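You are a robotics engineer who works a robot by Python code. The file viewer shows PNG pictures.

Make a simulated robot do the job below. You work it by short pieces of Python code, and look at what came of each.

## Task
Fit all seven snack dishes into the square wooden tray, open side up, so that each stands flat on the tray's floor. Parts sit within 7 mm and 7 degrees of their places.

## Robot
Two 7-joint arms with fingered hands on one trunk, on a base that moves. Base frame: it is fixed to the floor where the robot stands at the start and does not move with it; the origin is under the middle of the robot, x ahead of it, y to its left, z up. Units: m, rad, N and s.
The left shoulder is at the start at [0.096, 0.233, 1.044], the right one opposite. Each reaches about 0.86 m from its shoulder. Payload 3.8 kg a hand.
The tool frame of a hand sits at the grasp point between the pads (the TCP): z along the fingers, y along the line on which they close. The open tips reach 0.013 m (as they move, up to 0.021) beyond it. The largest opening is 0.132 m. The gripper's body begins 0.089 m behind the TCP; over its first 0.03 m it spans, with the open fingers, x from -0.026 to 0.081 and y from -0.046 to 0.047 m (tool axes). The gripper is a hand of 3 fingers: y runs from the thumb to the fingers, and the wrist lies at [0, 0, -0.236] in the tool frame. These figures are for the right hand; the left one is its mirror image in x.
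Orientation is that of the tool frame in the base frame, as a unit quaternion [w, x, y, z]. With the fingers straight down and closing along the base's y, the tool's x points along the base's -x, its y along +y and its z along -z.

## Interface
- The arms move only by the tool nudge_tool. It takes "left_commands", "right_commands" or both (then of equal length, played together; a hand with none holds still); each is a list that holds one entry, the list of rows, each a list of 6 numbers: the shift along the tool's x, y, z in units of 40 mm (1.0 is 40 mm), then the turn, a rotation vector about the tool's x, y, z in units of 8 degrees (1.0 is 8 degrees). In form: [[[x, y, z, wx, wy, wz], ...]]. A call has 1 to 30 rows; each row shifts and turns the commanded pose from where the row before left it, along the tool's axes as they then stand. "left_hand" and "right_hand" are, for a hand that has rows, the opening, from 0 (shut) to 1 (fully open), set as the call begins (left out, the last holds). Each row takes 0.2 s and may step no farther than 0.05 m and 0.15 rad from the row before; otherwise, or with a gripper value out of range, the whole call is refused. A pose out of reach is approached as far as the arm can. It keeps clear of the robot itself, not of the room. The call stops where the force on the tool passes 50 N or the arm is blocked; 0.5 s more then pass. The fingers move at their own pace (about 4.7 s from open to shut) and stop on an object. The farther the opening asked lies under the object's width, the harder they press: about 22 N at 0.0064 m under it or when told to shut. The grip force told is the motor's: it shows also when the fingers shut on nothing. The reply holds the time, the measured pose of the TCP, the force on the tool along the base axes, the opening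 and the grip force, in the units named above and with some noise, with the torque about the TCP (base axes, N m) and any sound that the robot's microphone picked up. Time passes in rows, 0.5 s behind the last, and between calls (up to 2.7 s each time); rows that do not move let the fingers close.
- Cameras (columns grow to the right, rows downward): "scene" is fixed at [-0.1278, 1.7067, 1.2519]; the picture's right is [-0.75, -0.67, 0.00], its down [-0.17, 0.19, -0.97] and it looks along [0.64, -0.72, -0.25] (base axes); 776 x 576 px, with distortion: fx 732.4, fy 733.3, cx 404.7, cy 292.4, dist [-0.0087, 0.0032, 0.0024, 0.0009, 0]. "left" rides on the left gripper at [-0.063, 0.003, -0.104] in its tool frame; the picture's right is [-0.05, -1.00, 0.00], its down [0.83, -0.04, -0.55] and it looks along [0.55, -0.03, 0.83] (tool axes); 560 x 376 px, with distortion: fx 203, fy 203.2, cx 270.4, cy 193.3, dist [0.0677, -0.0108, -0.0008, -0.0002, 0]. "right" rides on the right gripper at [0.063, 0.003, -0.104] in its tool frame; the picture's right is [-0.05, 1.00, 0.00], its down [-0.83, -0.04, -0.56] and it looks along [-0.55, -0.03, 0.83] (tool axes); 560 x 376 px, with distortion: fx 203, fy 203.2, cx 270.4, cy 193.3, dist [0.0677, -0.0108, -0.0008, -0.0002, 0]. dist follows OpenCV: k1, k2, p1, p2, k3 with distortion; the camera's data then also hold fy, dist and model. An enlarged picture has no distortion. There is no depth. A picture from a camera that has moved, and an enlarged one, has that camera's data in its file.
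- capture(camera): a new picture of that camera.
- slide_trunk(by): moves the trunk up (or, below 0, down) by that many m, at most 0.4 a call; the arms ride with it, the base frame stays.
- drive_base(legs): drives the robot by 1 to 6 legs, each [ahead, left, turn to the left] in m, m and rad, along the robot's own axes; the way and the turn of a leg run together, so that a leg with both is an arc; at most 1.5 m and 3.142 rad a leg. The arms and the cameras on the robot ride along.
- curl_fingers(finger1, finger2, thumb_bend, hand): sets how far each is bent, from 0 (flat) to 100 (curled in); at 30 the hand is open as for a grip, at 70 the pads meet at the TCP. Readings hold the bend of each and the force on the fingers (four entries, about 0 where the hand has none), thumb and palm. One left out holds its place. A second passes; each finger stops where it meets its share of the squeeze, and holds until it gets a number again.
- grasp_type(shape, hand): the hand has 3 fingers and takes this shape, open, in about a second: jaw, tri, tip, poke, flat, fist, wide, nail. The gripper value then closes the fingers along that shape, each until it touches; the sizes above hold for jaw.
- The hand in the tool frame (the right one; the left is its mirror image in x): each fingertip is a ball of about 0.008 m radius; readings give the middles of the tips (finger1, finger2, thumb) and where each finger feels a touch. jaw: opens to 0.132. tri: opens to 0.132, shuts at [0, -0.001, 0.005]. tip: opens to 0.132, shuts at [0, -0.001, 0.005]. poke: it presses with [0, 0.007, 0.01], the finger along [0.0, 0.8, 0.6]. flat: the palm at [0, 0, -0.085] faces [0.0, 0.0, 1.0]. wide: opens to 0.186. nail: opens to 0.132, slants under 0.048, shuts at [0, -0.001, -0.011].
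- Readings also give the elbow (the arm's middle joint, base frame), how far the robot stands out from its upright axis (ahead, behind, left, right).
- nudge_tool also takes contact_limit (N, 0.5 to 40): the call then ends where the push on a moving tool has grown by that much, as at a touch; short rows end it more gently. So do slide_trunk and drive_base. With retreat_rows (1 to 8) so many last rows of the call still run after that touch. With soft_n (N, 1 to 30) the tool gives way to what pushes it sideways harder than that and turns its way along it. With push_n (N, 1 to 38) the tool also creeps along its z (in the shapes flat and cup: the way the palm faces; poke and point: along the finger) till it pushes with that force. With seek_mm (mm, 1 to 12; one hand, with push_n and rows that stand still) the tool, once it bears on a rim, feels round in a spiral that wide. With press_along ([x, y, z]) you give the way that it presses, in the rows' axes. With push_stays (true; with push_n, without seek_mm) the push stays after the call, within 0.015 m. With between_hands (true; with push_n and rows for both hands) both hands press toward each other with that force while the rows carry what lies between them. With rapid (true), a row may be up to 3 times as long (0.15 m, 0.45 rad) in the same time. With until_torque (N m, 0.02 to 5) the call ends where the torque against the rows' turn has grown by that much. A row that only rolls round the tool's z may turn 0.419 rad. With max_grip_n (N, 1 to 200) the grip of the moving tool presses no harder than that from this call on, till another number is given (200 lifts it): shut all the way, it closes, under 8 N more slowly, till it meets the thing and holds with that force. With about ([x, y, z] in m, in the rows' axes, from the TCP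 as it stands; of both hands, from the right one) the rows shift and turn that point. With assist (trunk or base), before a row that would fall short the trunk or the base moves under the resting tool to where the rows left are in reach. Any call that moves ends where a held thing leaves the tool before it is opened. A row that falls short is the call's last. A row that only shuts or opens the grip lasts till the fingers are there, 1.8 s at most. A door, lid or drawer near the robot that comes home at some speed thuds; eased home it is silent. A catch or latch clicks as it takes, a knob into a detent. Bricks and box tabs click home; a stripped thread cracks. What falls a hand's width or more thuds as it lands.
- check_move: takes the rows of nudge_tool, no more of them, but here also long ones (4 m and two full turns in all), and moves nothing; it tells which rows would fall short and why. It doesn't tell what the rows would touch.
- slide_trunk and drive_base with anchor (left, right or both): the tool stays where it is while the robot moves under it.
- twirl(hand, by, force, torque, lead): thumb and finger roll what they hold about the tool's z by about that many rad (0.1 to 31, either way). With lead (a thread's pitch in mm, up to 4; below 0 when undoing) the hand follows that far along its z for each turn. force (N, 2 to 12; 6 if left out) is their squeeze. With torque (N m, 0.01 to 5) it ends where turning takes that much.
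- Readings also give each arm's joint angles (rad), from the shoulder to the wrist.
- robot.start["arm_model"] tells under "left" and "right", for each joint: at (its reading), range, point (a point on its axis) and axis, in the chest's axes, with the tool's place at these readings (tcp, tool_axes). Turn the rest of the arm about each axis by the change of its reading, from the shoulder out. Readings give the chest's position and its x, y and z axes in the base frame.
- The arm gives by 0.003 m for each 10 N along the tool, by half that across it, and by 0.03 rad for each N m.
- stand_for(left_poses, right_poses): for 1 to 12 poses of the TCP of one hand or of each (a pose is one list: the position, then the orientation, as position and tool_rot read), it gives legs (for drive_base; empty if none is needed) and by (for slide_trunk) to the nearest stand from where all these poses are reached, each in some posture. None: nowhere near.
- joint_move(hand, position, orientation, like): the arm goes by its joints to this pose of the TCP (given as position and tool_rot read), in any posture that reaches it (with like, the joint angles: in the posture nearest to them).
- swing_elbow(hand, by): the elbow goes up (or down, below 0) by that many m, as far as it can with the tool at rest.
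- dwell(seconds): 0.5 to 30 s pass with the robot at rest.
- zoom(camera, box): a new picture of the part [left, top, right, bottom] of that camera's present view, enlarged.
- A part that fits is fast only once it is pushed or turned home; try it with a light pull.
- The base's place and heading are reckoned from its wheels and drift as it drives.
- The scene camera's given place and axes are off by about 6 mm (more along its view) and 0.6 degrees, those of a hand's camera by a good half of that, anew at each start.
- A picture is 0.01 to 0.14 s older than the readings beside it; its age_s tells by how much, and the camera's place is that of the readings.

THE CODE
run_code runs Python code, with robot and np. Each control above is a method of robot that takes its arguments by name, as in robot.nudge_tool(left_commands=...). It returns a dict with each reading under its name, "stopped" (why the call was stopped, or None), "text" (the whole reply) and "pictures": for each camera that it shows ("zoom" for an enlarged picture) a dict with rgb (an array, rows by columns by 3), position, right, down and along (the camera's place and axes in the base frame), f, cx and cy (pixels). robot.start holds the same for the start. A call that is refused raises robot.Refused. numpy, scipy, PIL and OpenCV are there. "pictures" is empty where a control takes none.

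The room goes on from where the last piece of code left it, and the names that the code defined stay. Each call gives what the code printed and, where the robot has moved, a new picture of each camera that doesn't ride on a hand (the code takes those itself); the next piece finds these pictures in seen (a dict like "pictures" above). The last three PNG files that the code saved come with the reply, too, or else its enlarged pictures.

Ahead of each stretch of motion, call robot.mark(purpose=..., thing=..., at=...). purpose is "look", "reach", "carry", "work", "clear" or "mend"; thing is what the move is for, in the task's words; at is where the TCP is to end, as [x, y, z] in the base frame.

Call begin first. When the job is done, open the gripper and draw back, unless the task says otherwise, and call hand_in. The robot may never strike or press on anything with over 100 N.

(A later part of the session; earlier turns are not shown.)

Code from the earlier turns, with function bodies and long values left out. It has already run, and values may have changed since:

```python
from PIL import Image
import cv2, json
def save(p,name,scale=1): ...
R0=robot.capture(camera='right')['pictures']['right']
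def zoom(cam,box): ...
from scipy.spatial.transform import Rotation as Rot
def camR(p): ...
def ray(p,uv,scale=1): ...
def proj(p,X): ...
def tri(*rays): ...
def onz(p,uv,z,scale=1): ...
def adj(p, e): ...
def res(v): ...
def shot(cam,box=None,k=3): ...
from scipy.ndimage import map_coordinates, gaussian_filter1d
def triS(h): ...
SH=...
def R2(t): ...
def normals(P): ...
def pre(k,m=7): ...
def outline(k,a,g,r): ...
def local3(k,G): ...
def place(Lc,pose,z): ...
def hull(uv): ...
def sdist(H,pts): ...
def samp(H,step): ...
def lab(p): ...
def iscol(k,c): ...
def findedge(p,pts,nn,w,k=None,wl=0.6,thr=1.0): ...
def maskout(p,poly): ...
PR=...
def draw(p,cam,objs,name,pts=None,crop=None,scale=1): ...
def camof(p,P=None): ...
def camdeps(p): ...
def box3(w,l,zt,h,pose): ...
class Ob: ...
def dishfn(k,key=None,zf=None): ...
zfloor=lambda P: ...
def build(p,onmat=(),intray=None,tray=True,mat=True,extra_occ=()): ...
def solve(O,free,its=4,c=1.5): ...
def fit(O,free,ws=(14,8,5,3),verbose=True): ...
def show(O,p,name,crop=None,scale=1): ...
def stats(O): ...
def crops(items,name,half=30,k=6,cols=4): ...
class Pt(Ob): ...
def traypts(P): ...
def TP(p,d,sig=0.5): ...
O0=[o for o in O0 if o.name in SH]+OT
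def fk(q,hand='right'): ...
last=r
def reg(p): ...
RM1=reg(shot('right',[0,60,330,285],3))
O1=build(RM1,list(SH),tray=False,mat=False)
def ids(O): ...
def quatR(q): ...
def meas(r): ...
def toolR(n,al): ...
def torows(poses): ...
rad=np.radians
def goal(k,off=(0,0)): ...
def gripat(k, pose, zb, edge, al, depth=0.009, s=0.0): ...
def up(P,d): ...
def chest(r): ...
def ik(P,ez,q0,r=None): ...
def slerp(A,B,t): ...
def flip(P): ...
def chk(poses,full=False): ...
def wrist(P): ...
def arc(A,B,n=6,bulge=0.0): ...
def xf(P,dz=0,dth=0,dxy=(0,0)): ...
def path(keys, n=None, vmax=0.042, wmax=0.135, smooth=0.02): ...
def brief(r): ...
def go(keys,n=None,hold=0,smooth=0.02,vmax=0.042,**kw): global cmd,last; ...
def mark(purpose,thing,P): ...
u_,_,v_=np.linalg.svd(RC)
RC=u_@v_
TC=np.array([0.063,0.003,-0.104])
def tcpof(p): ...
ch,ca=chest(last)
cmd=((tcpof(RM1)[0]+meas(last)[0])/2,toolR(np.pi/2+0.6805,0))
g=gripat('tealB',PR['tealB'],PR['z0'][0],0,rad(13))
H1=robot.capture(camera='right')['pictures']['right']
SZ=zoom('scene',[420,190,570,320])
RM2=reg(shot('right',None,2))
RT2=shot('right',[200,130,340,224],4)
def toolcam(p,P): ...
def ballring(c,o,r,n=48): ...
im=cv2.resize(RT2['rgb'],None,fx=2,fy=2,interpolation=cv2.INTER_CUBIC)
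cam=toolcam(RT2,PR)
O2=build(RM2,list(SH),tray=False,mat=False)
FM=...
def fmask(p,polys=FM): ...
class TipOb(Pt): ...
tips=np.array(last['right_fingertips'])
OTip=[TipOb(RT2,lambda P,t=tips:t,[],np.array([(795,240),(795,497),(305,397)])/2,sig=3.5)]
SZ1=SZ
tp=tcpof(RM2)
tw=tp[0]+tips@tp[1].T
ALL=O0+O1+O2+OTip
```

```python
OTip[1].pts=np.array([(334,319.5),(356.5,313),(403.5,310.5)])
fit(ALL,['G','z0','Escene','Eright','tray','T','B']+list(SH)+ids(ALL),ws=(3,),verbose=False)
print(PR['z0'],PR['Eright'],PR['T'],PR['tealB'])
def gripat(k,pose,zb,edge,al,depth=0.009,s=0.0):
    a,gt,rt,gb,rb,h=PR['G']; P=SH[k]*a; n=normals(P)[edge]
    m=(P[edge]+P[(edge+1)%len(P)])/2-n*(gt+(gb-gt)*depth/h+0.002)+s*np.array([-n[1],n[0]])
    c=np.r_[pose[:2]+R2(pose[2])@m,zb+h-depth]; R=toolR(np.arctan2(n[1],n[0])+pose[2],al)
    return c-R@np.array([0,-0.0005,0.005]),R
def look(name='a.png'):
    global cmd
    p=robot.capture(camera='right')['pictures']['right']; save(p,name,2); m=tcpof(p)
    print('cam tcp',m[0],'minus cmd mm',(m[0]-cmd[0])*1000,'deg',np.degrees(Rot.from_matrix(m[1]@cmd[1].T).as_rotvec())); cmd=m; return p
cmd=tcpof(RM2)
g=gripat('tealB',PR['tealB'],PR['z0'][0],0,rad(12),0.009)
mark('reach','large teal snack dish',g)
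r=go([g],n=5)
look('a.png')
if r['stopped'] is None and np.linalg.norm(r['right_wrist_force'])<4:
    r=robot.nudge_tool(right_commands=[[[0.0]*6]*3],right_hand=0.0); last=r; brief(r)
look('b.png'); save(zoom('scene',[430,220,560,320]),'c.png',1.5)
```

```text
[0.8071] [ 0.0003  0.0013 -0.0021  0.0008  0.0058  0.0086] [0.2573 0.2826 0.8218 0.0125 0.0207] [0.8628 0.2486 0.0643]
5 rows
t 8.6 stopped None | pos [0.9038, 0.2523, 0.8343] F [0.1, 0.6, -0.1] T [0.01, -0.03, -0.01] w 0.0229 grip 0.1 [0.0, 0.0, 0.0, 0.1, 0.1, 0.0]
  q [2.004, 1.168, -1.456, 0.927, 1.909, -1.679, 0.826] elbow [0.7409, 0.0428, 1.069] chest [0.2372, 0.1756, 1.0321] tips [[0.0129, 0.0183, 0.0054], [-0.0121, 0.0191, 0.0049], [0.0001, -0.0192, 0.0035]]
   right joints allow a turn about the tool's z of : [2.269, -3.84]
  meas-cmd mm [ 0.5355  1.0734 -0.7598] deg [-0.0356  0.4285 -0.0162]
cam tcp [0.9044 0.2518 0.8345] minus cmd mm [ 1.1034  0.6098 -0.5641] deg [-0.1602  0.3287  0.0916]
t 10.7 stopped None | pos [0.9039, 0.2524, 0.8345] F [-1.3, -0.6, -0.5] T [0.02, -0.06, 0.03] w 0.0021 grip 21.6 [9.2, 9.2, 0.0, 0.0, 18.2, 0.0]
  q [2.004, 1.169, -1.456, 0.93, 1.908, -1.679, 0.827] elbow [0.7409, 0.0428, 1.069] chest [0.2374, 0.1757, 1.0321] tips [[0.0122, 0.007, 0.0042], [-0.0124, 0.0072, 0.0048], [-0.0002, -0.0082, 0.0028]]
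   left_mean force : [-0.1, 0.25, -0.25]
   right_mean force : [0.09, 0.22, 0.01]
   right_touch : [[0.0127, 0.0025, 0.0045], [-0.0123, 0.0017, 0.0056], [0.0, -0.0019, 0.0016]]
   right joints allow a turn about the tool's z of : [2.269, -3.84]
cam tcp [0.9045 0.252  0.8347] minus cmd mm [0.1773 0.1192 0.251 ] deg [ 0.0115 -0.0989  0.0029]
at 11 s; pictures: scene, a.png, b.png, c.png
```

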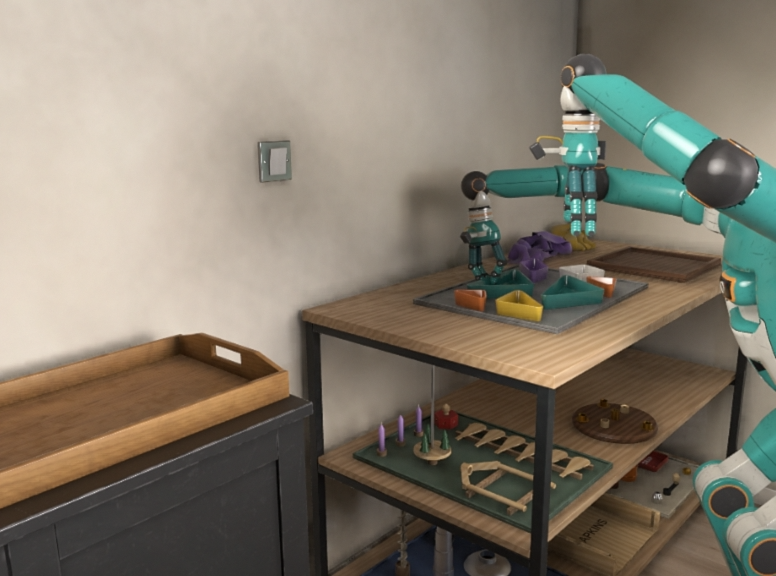

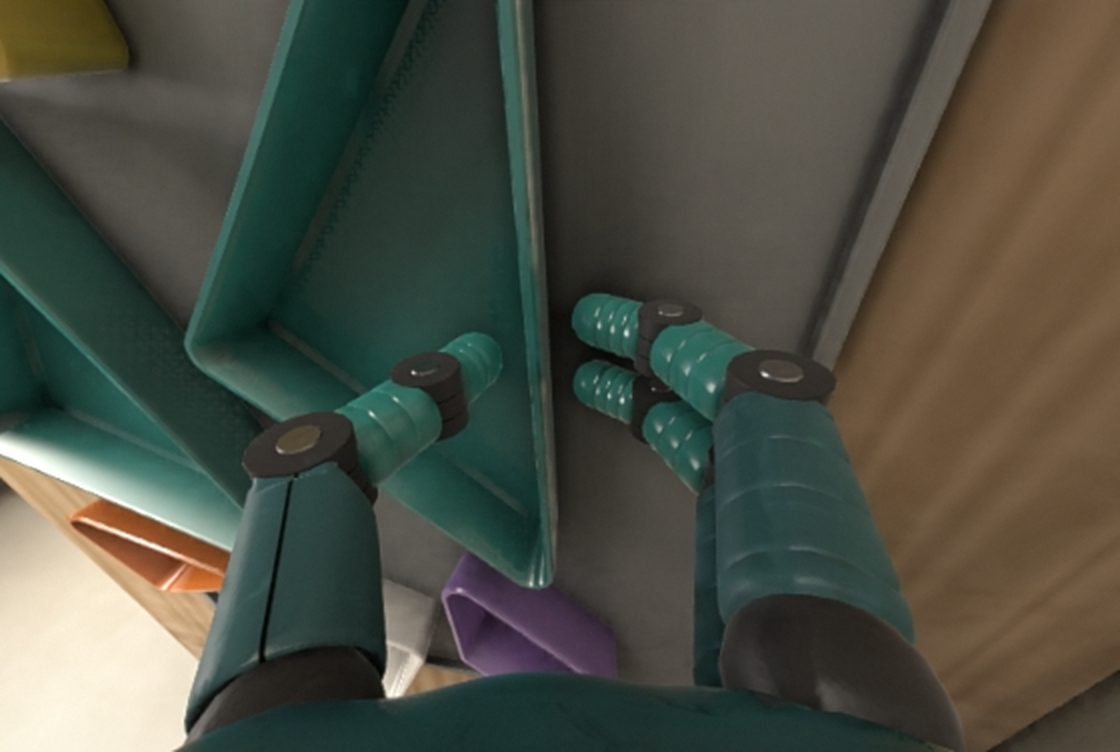

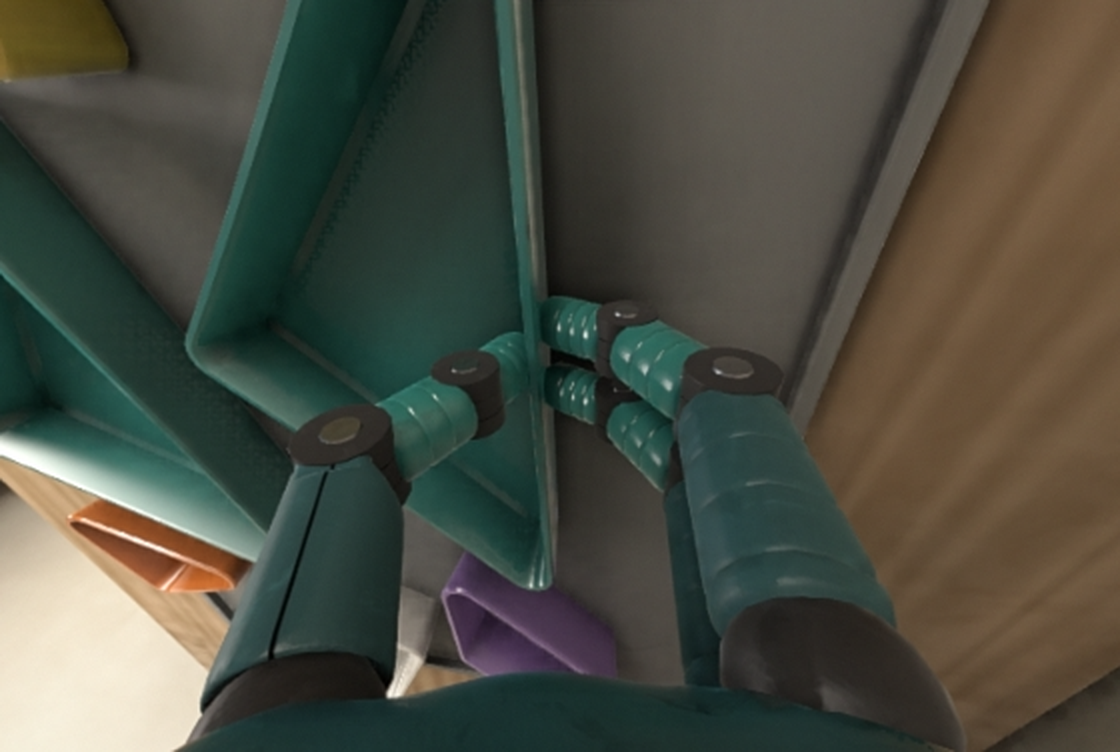

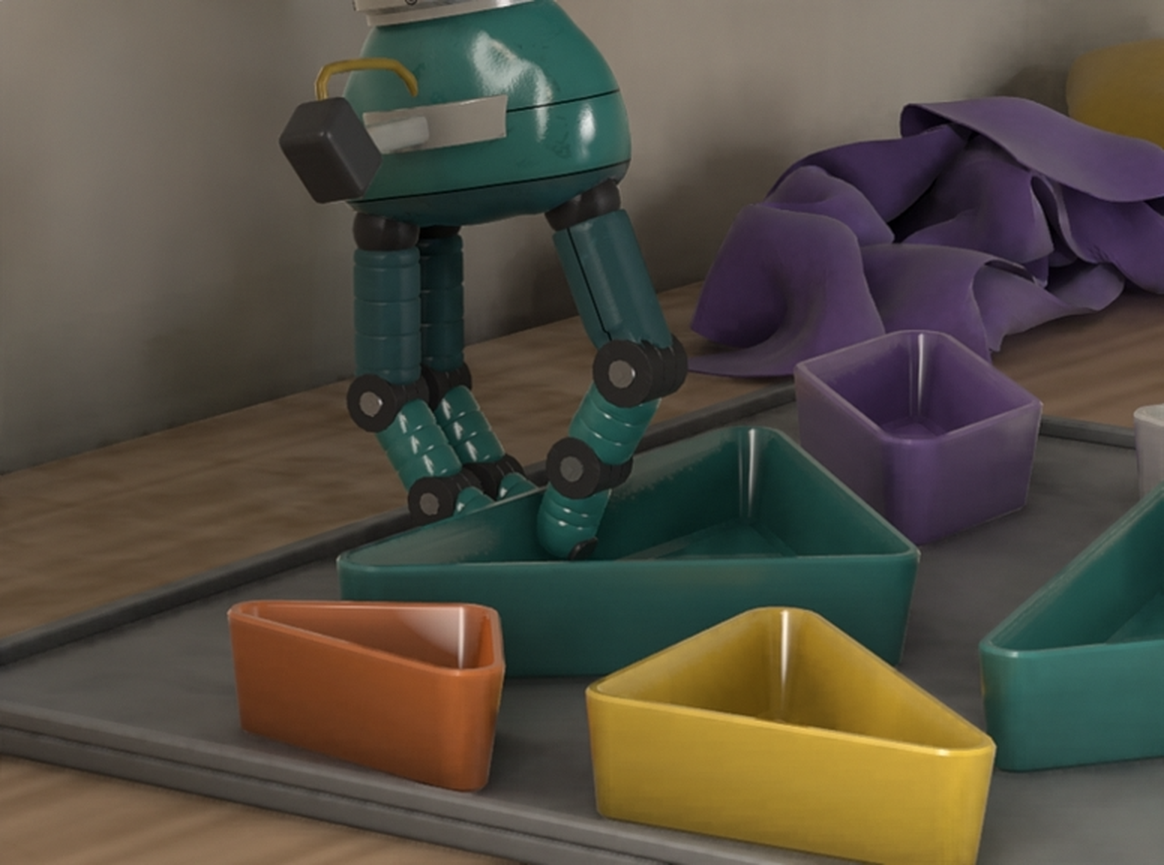

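```python
gB=cmd
pl=gripat('tealB',goal('tealB'),zfloor(PR),0,rad(12),0.009)
mark('carry','large teal snack dish',pl)
r=go([up(cmd,0.025)],n=3)
look('a.png'); SZ=zoom('scene',[430,220,560,320]); save(SZ,'c.png',1.5)
```

```text
3 rows
t 12.3 stopped None | pos [0.9028, 0.2514, 0.8578] F [-0.1, 0.5, -3.3] T [0.0, -0.11, 0.01] w 0.0021 grip 21.8 [10.1, 9.9, 0.0, 0.0, 20.0, 0.0]
  q [2.04, 1.176, -1.44, 0.929, 1.902, -1.726, 0.834] elbow [0.7419, 0.0444, 1.0815] chest [0.2374, 0.1757, 1.0321] tips [[0.0122, 0.007, 0.0042], [-0.0124, 0.0072, 0.0048], [-0.0002, -0.0082, 0.0028]]
   right_touch : [[0.0126, 0.0024, 0.0042], [-0.0124, 0.0013, 0.005], [0.0, -0.0033, 0.0018]]
   right joints allow a turn about the tool's z of : [2.269, -3.84]
  meas-cmd mm [-1.7452 -0.5555 -1.9467] deg [ 0.1323 -0.1316 -0.0316]
cam tcp [0.9033 0.2523 0.8578] minus cmd mm [-1.2658  0.383  -1.9651] deg [ 0.1081 -0.1197  0.0207]
at 12 s; pictures: scene, a.png, c.png
```

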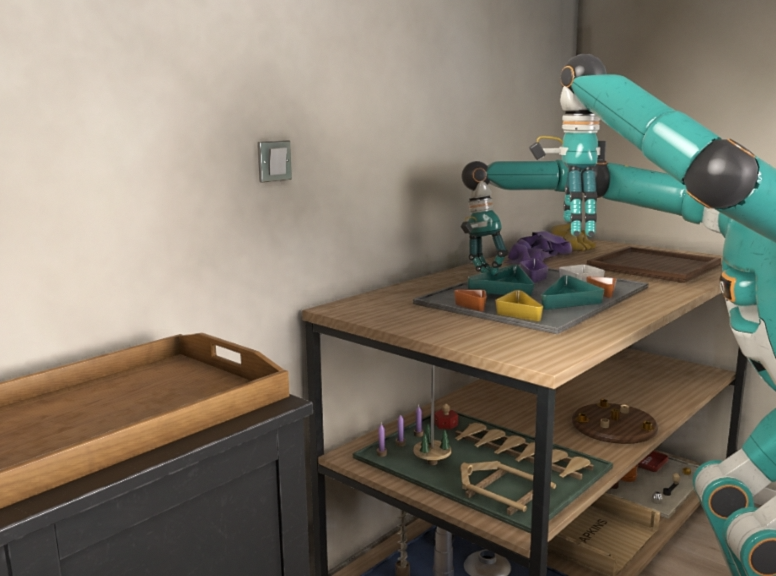

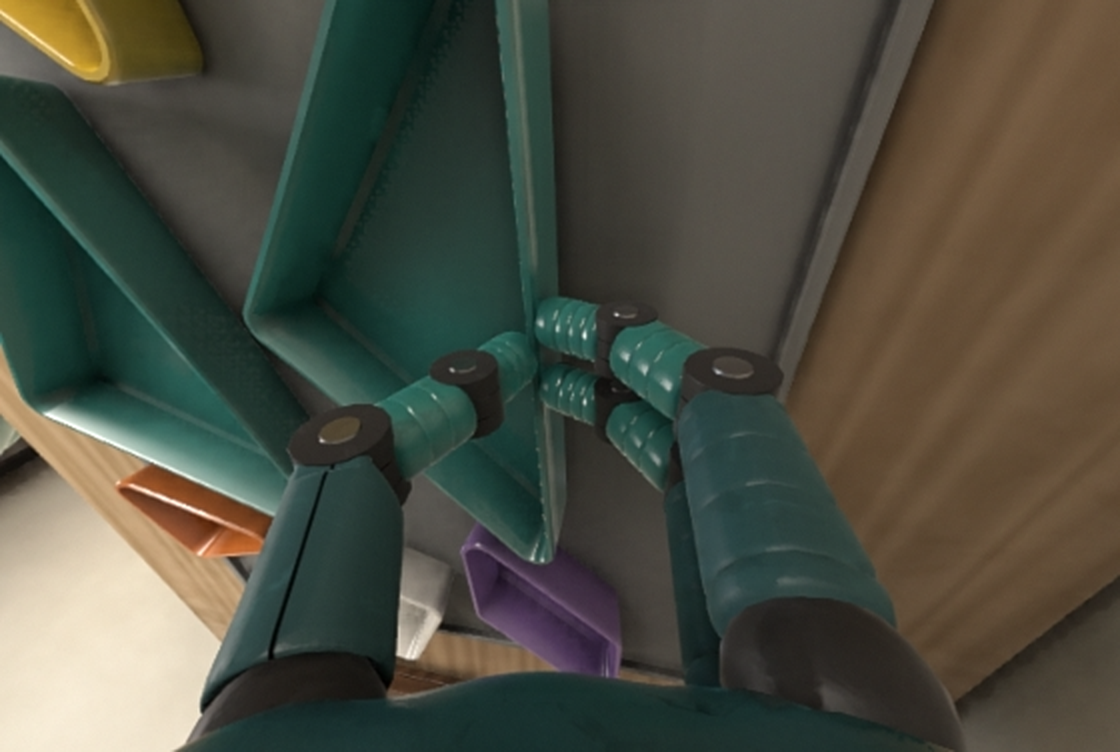

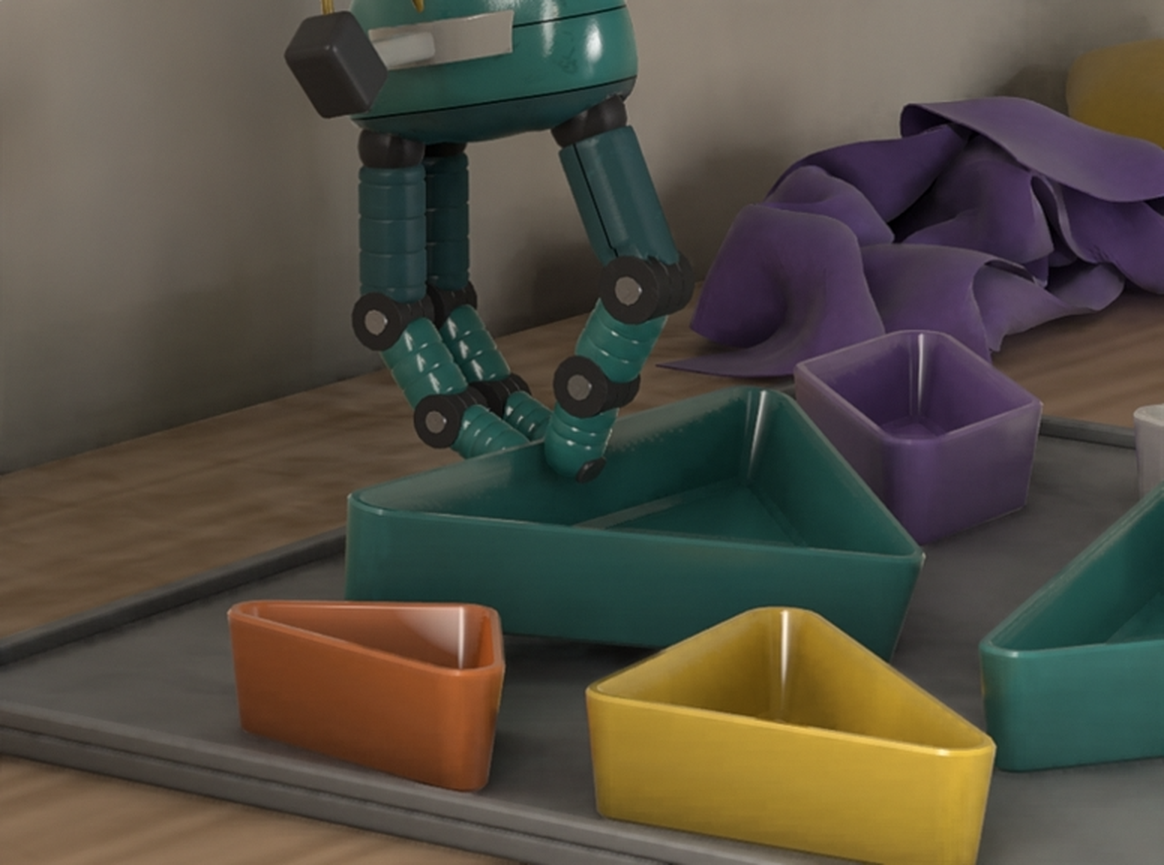

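```python
RM3=fmask(reg(shot('right',[60,0,400,330],2)))
SZ.update(cam='scene',old=True,valid=np.ones(SZ['rgb'].shape[:2],bool))
def heldfn(k,key): return lambda P: local3(k,P['G'])@(Rot.from_rotvec([P[key][4],P[key][5],0]).as_matrix()@Rot.from_rotvec([0,0,P[key][2]]).as_matrix()).T+[P[key][0],P[key][1],P[key][3]]
PR['h']=np.r_[PR['tealB']+[0.002,0,0],PR['z0'][0]+0.012,rad(2),rad(-9)]
hf=heldfn('tealB','h')
maskout(SZ,[(230,0),(460,0),(460,325),(230,325)])
Oh=[Ob(RM3,hf,['h','G'],'tealB',name='held',occ=[dishfn('tealA')]),Ob(SZ,hf,['h','G'],'tealB',name='held',occ=[dishfn('yellow'),dishfn('orangeB')])]
fit(Oh,['h'],ws=(20,12,8,5,3)); stats(Oh); show(Oh,RM3,'a.png'); show(Oh,SZ,'b.png',scale=1.5)
X=hf(PR); tp=tcpof(RM3); Xt=(X-tp[0])@tp[1]
print('rim ends in tool',Xt[6],Xt[7],(Xt[6]+Xt[7])/2,'lowest',X[:,2].min()-PR['z0'][0],np.degrees(PR['h'][4:]))
```

```text
h [ 0.8664  0.2489  0.0635  0.818   0.0387 -0.1467] +- [0.0001 0.0002 0.0022 0.0002 0.003  0.0036]
[('p4', 'held', 136, 0.1, 0.2), ('scene', 'held', 51, 0.7, 0.8)]
rim ends in tool [-0.1025  0.0007  0.0047] [ 0.0984 -0.0004 -0.0012] [-0.0021  0.0001  0.0017] lowest -0.00040142195465875385 [ 2.219  -8.4071]
at 12 s; pictures: a.png, b.png
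```

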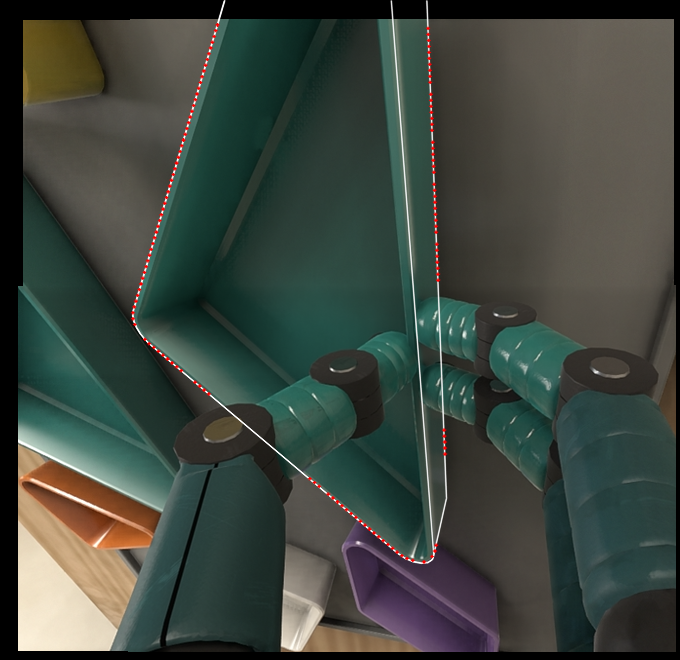

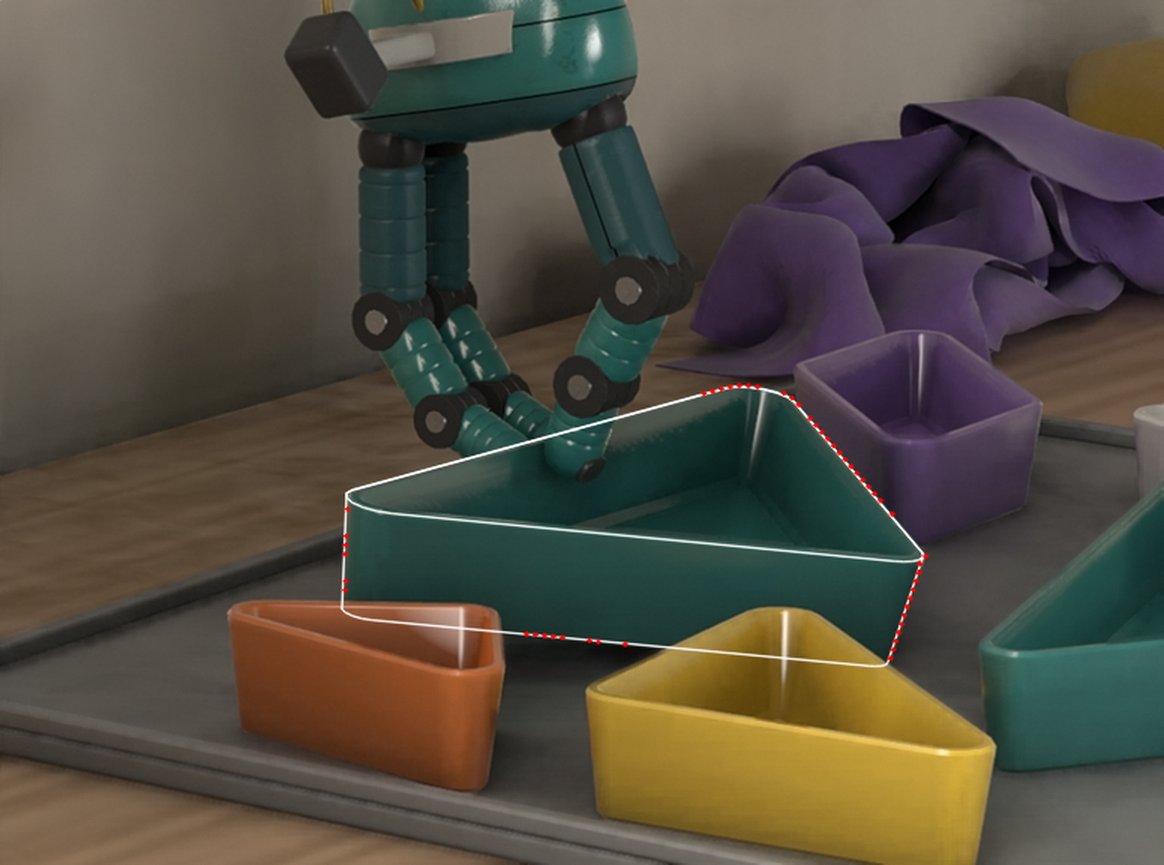

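```python
mark('mend','large teal snack dish',up(cmd,-0.013))
r=go([up(cmd,-0.012)],n=3,hold=3)
look('a.png'); SZ=zoom('scene',[430,220,560,320])
RM4=fmask(reg(shot('right',[60,0,400,330],2)))
SZ.update(cam='scene',old=True,valid=np.ones(SZ['rgb'].shape[:2],bool))
PR['h']=np.r_[PR['tealB']+[0.001,0,0],PR['z0'][0]+0.003,rad(1),rad(-2)]
maskout(SZ,[(230,0),(460,0),(460,375),(260,375),(260,330)])
Oh=[Ob(RM4,hf,['h','G'],'tealB',name='held',occ=[dishfn('tealA')]),Ob(SZ,hf,['h','G'],'tealB',name='held',occ=[dishfn('yellow'),dishfn('orangeB')])]
fit(Oh,['h'],ws=(20,12,8,5,3)); stats(Oh); show(Oh,RM4,'a.png'); show(Oh,SZ,'b.png',scale=1.5)
X=hf(PR); tp=tcpof(RM4); Xt=(X-tp[0])@tp[1]
print('rim ends in tool',Xt[6],Xt[7],(Xt[6]+Xt[7])/2,'lowest',X[:,2].min()-PR['z0'][0],np.degrees(PR['h'][4:]))
save(zoom('right',[220,135,320,202]),'c.png',2)
```

```text
6 rows
t 13.6 stopped None | pos [0.9042, 0.2505, 0.8473] F [-0.1, 0.7, -3.0] T [-0.02, -0.01, 0.04] w 0.0019 grip 22.3 [9.2, 9.2, 0.0, 0.0, 18.0, 0.0]
  q [2.018, 1.173, -1.436, 0.927, 1.899, -1.707, 0.831] elbow [0.7437, 0.0433, 1.0768] chest [0.2374, 0.1757, 1.0321] tips [[0.0122, 0.007, 0.0042], [-0.0124, 0.0072, 0.0048], [-0.0002, -0.0082, 0.0028]]
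   left_mean force : [0.06, 0.34, 0.01]
   right_mean force : [0.44, -0.06, -2.06]
   right_touch : [[0.0118, 0.0014, 0.0052], [-0.0117, 0.0011, 0.0045], [-0.0005, -0.0023, 0.003]]
   right joints allow a turn about the tool's z of : [2.269, -3.84]
  meas-cmd mm [ 0.9206 -1.8385  1.5184] deg [-0.1511  0.1521 -0.1138]
cam tcp [0.9038 0.2517 0.8477] minus cmd mm [ 0.5441 -0.6624  1.9078] deg [0.0278 0.1088 0.0319]
h [ 0.8633  0.2486  0.0631  0.8108  0.025  -0.048 ] +- [0.0001 0.0002 0.0024 0.0002 0.0028 0.0046]
[('p5', 'held', 121, 0.1, 0.2), ('scene', 'held', 49, -0.1, 0.4)]
rim ends in tool [-0.1017  0.0005  0.0049] [0.0992 0.0002 0.0005] [-0.0013  0.0004  0.0027] lowest -0.00011529720046155045 [ 1.4312 -2.7525]
at 14 s; pictures: scene, a.png, b.png, c.png
```

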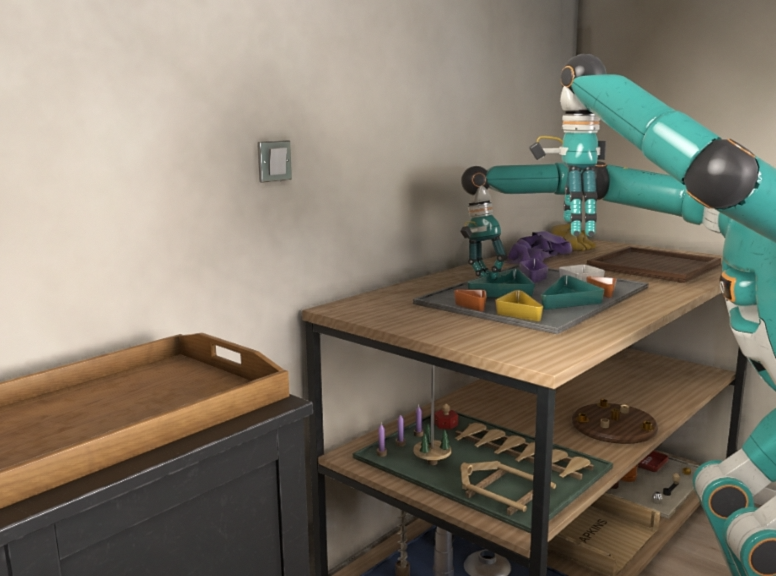

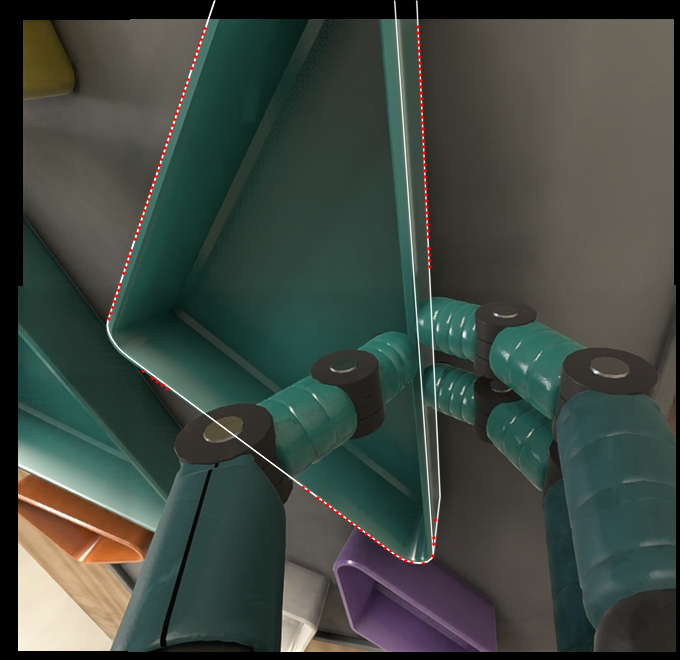

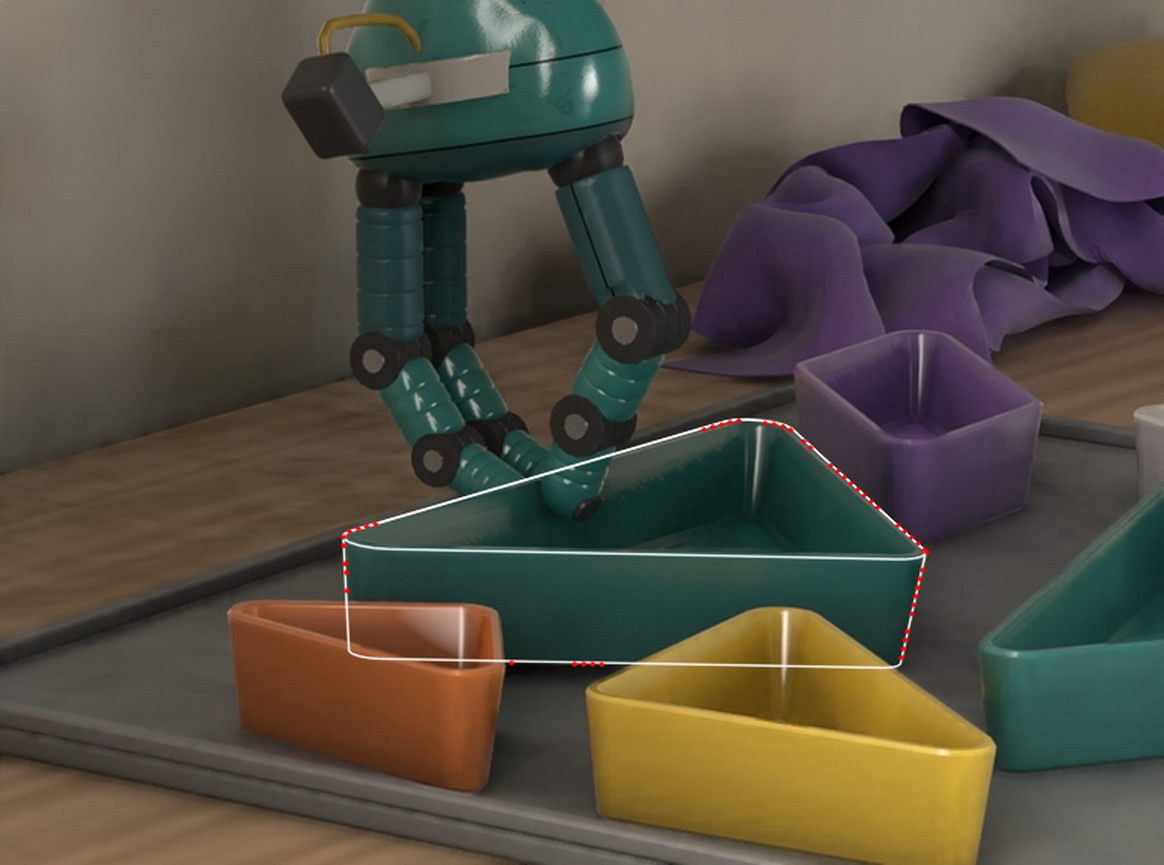

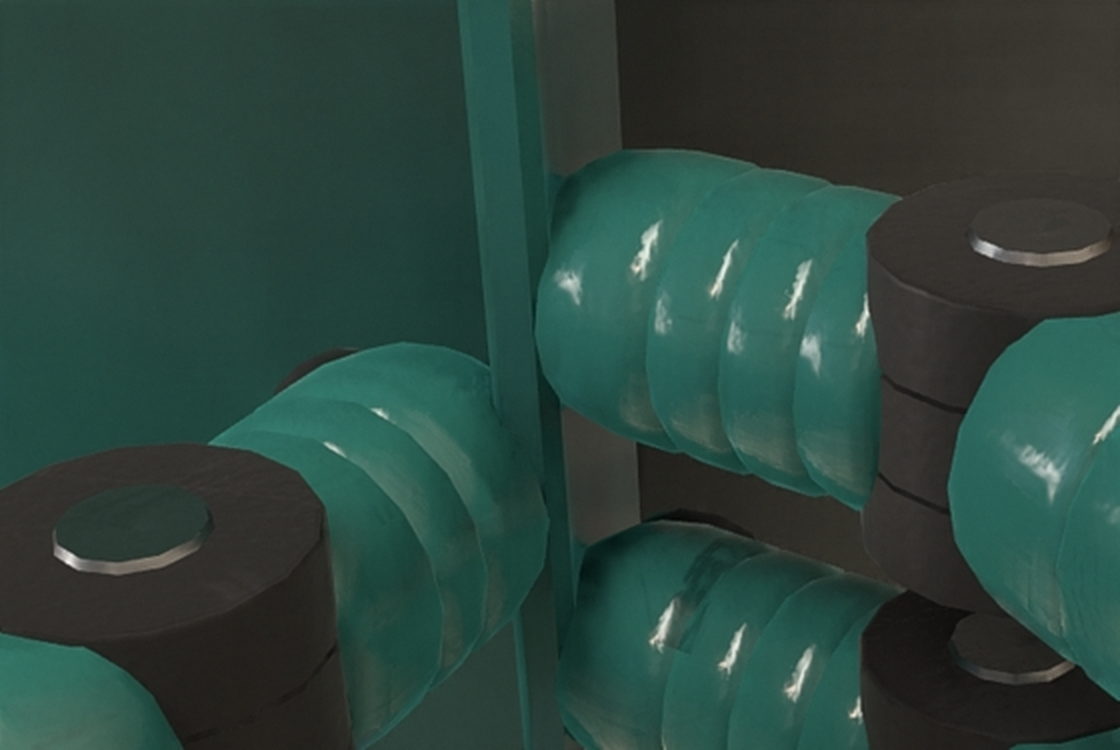

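```python
mark('mend','large teal snack dish',up(cmd,-0.0075))
r=go([up(cmd,-0.0075)],n=2,hold=2)
r=robot.grasp_type(shape='wide',hand='right'); last=r; brief(r)
look('a.png'); save(zoom('scene',[410,210,570,330]),'c.png',1.5)
```

```text
4 rows
t 14.7 stopped None | pos [0.9041, 0.2521, 0.8424] F [0.5, 0.2, 1.7] T [-0.03, -0.04, 0.01] w 0.0019 grip 22.2 [9.2, 9.9, 0.1, 0.1, 19.0, 0.0]
  q [2.007, 1.169, -1.435, 0.929, 1.897, -1.698, 0.831] elbow [0.7415, 0.0464, 1.0728] chest [0.2371, 0.1755, 1.0322] tips [[0.0122, 0.007, 0.0042], [-0.0124, 0.0072, 0.0048], [-0.0002, -0.0082, 0.0028]]
   left_mean force : [-0.11, 0.06, 0.15]
   right_mean force : [0.71, -0.69, 1.65]
   right_touch : [[0.0117, 0.0022, 0.0052], [-0.0108, 0.0015, 0.0039], [-0.0002, -0.0024, 0.0033]]
   right joints allow a turn about the tool's z of : [2.269, -3.84]
  meas-cmd mm [0.2766 0.4239 2.2106] deg [-0.0958 -0.0346 -0.1538]
t 15.6 stopped None | pos [0.9026, 0.2501, 0.8411] F [0.8, 0.6, 1.0] T [-0.03, 0.01, 0.0] w 0.1513 grip 0.1 [0.0, 0.1, 0.1, 0.0, 0.1, 0.0]
  q [2.004, 1.169, -1.435, 0.929, 1.899, -1.696, 0.831] elbow [0.7408, 0.0421, 1.0706] chest [0.2366, 0.1764, 1.033] tips [[0.0115, 0.093, -0.0052], [-0.0122, 0.0966, -0.0084], [0.0, -0.0966, -0.0115]]
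cam tcp [0.9036 0.2514 0.8394] minus cmd mm [-0.1792 -0.2607 -0.7409] deg [-0.0827  0.1802 -0.2323]
at 16 s; pictures: scene, a.png, c.png
```

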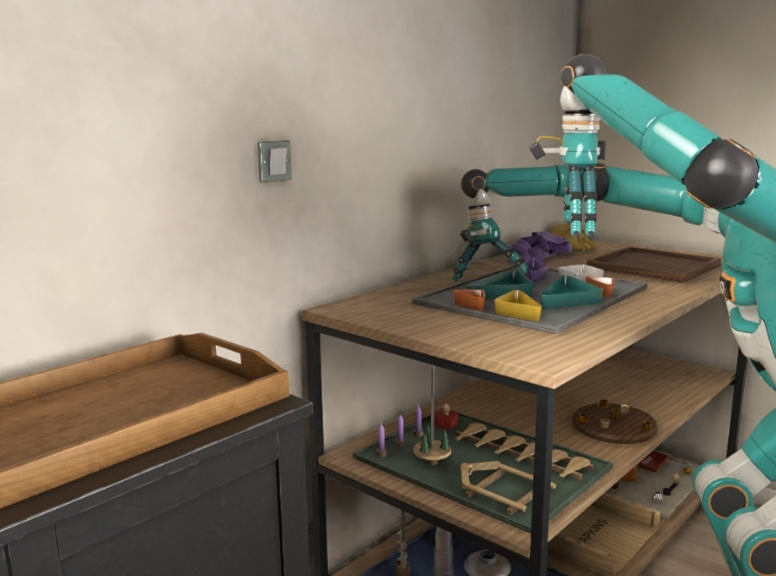

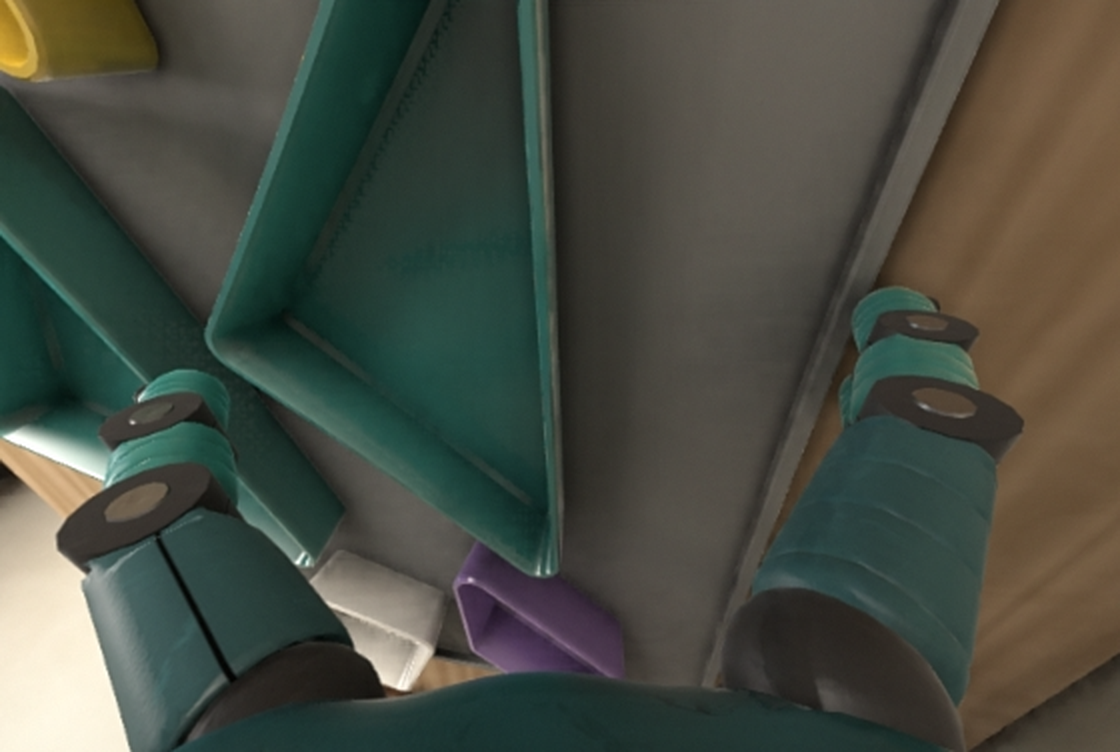

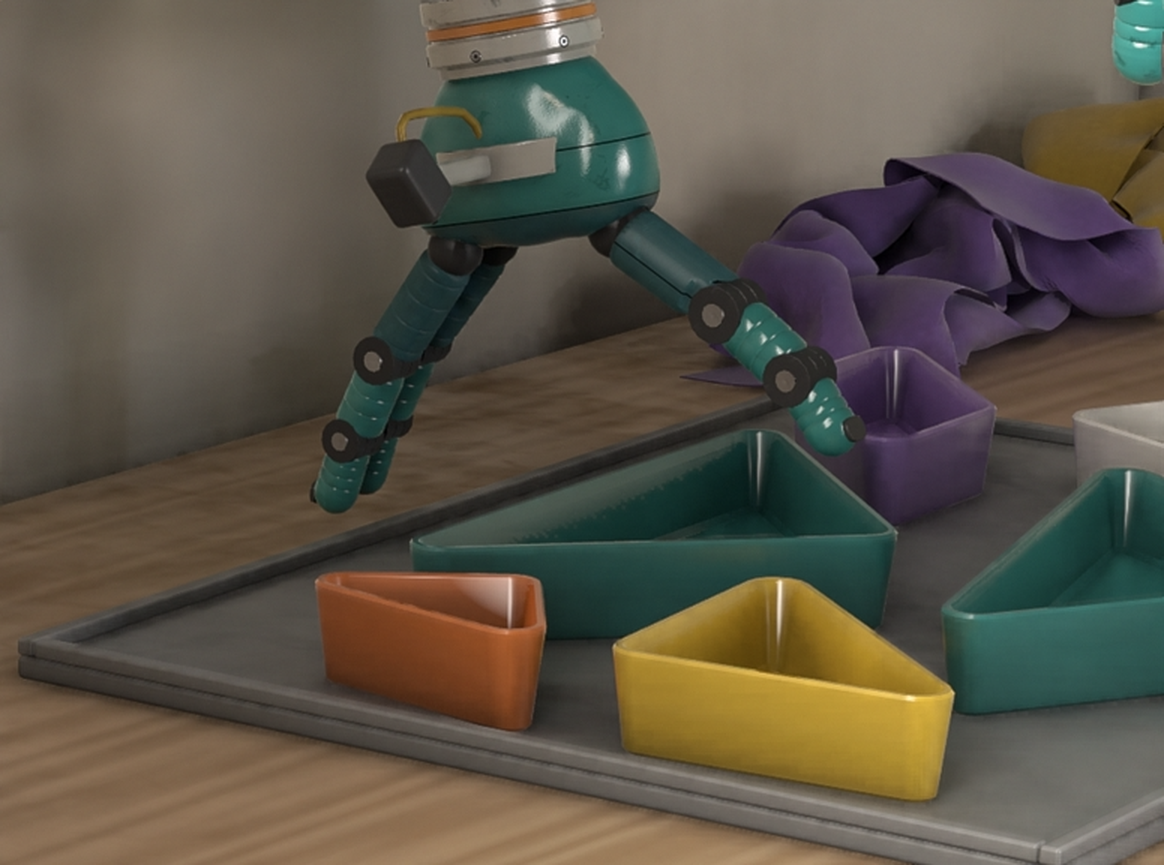

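```python
def span(k,pose,zb,depth,tipz=0.005):
    a,gt,rt,gb,rb,h=PR['G']; T=outline(k,a,gt,rt); m=(T[:,0].max()+T[:,0].min())/2
    R=toolR(pose[2],0); c=np.r_[pose[:2]+R2(pose[2])@[m,0],zb+h-depth]
    return c-R@np.array([0,-0.0003,tipz]),R
g=span('tealB',PR['tealB'],PR['z0'][0],0.009)
mark('reach','large teal snack dish',g)
r=go([up(g,0.024)],n=7,right_hand=0.76)
look('a.png'); save(zoom('scene',[410,210,570,330]),'c.png',1.5)
```

```text
7 rows
t 17.7 stopped None | pos [0.8447, 0.2463, 0.8609] F [-0.8, 0.3, 1.2] T [-0.03, -0.02, -0.01] w 0.1393 grip 0.0 [0.1, 0.1, 0.0, 0.1, 0.1, 0.1]
  q [2.073, 1.415, -1.457, 1.574, 1.773, -1.527, 1.23] elbow [0.7364, -0.0296, 1.103] chest [0.2369, 0.1758, 1.033] tips [[0.0116, 0.0785, 0.0032], [-0.0123, 0.0777, 0.0032], [0.0, -0.081, 0.0013]]
   right joints allow a turn about the tool's z of : [1.745, -4.189]
  meas-cmd mm [ 0.6117 -1.1144  1.627 ] deg [-0.068  -0.4077 -0.0378]
cam tcp [0.8438 0.2478 0.8605] minus cmd mm [-0.3314  0.3726  1.2297] deg [-0.0834 -0.4243  0.0279]
at 18 s; pictures: scene, a.png, c.png
```

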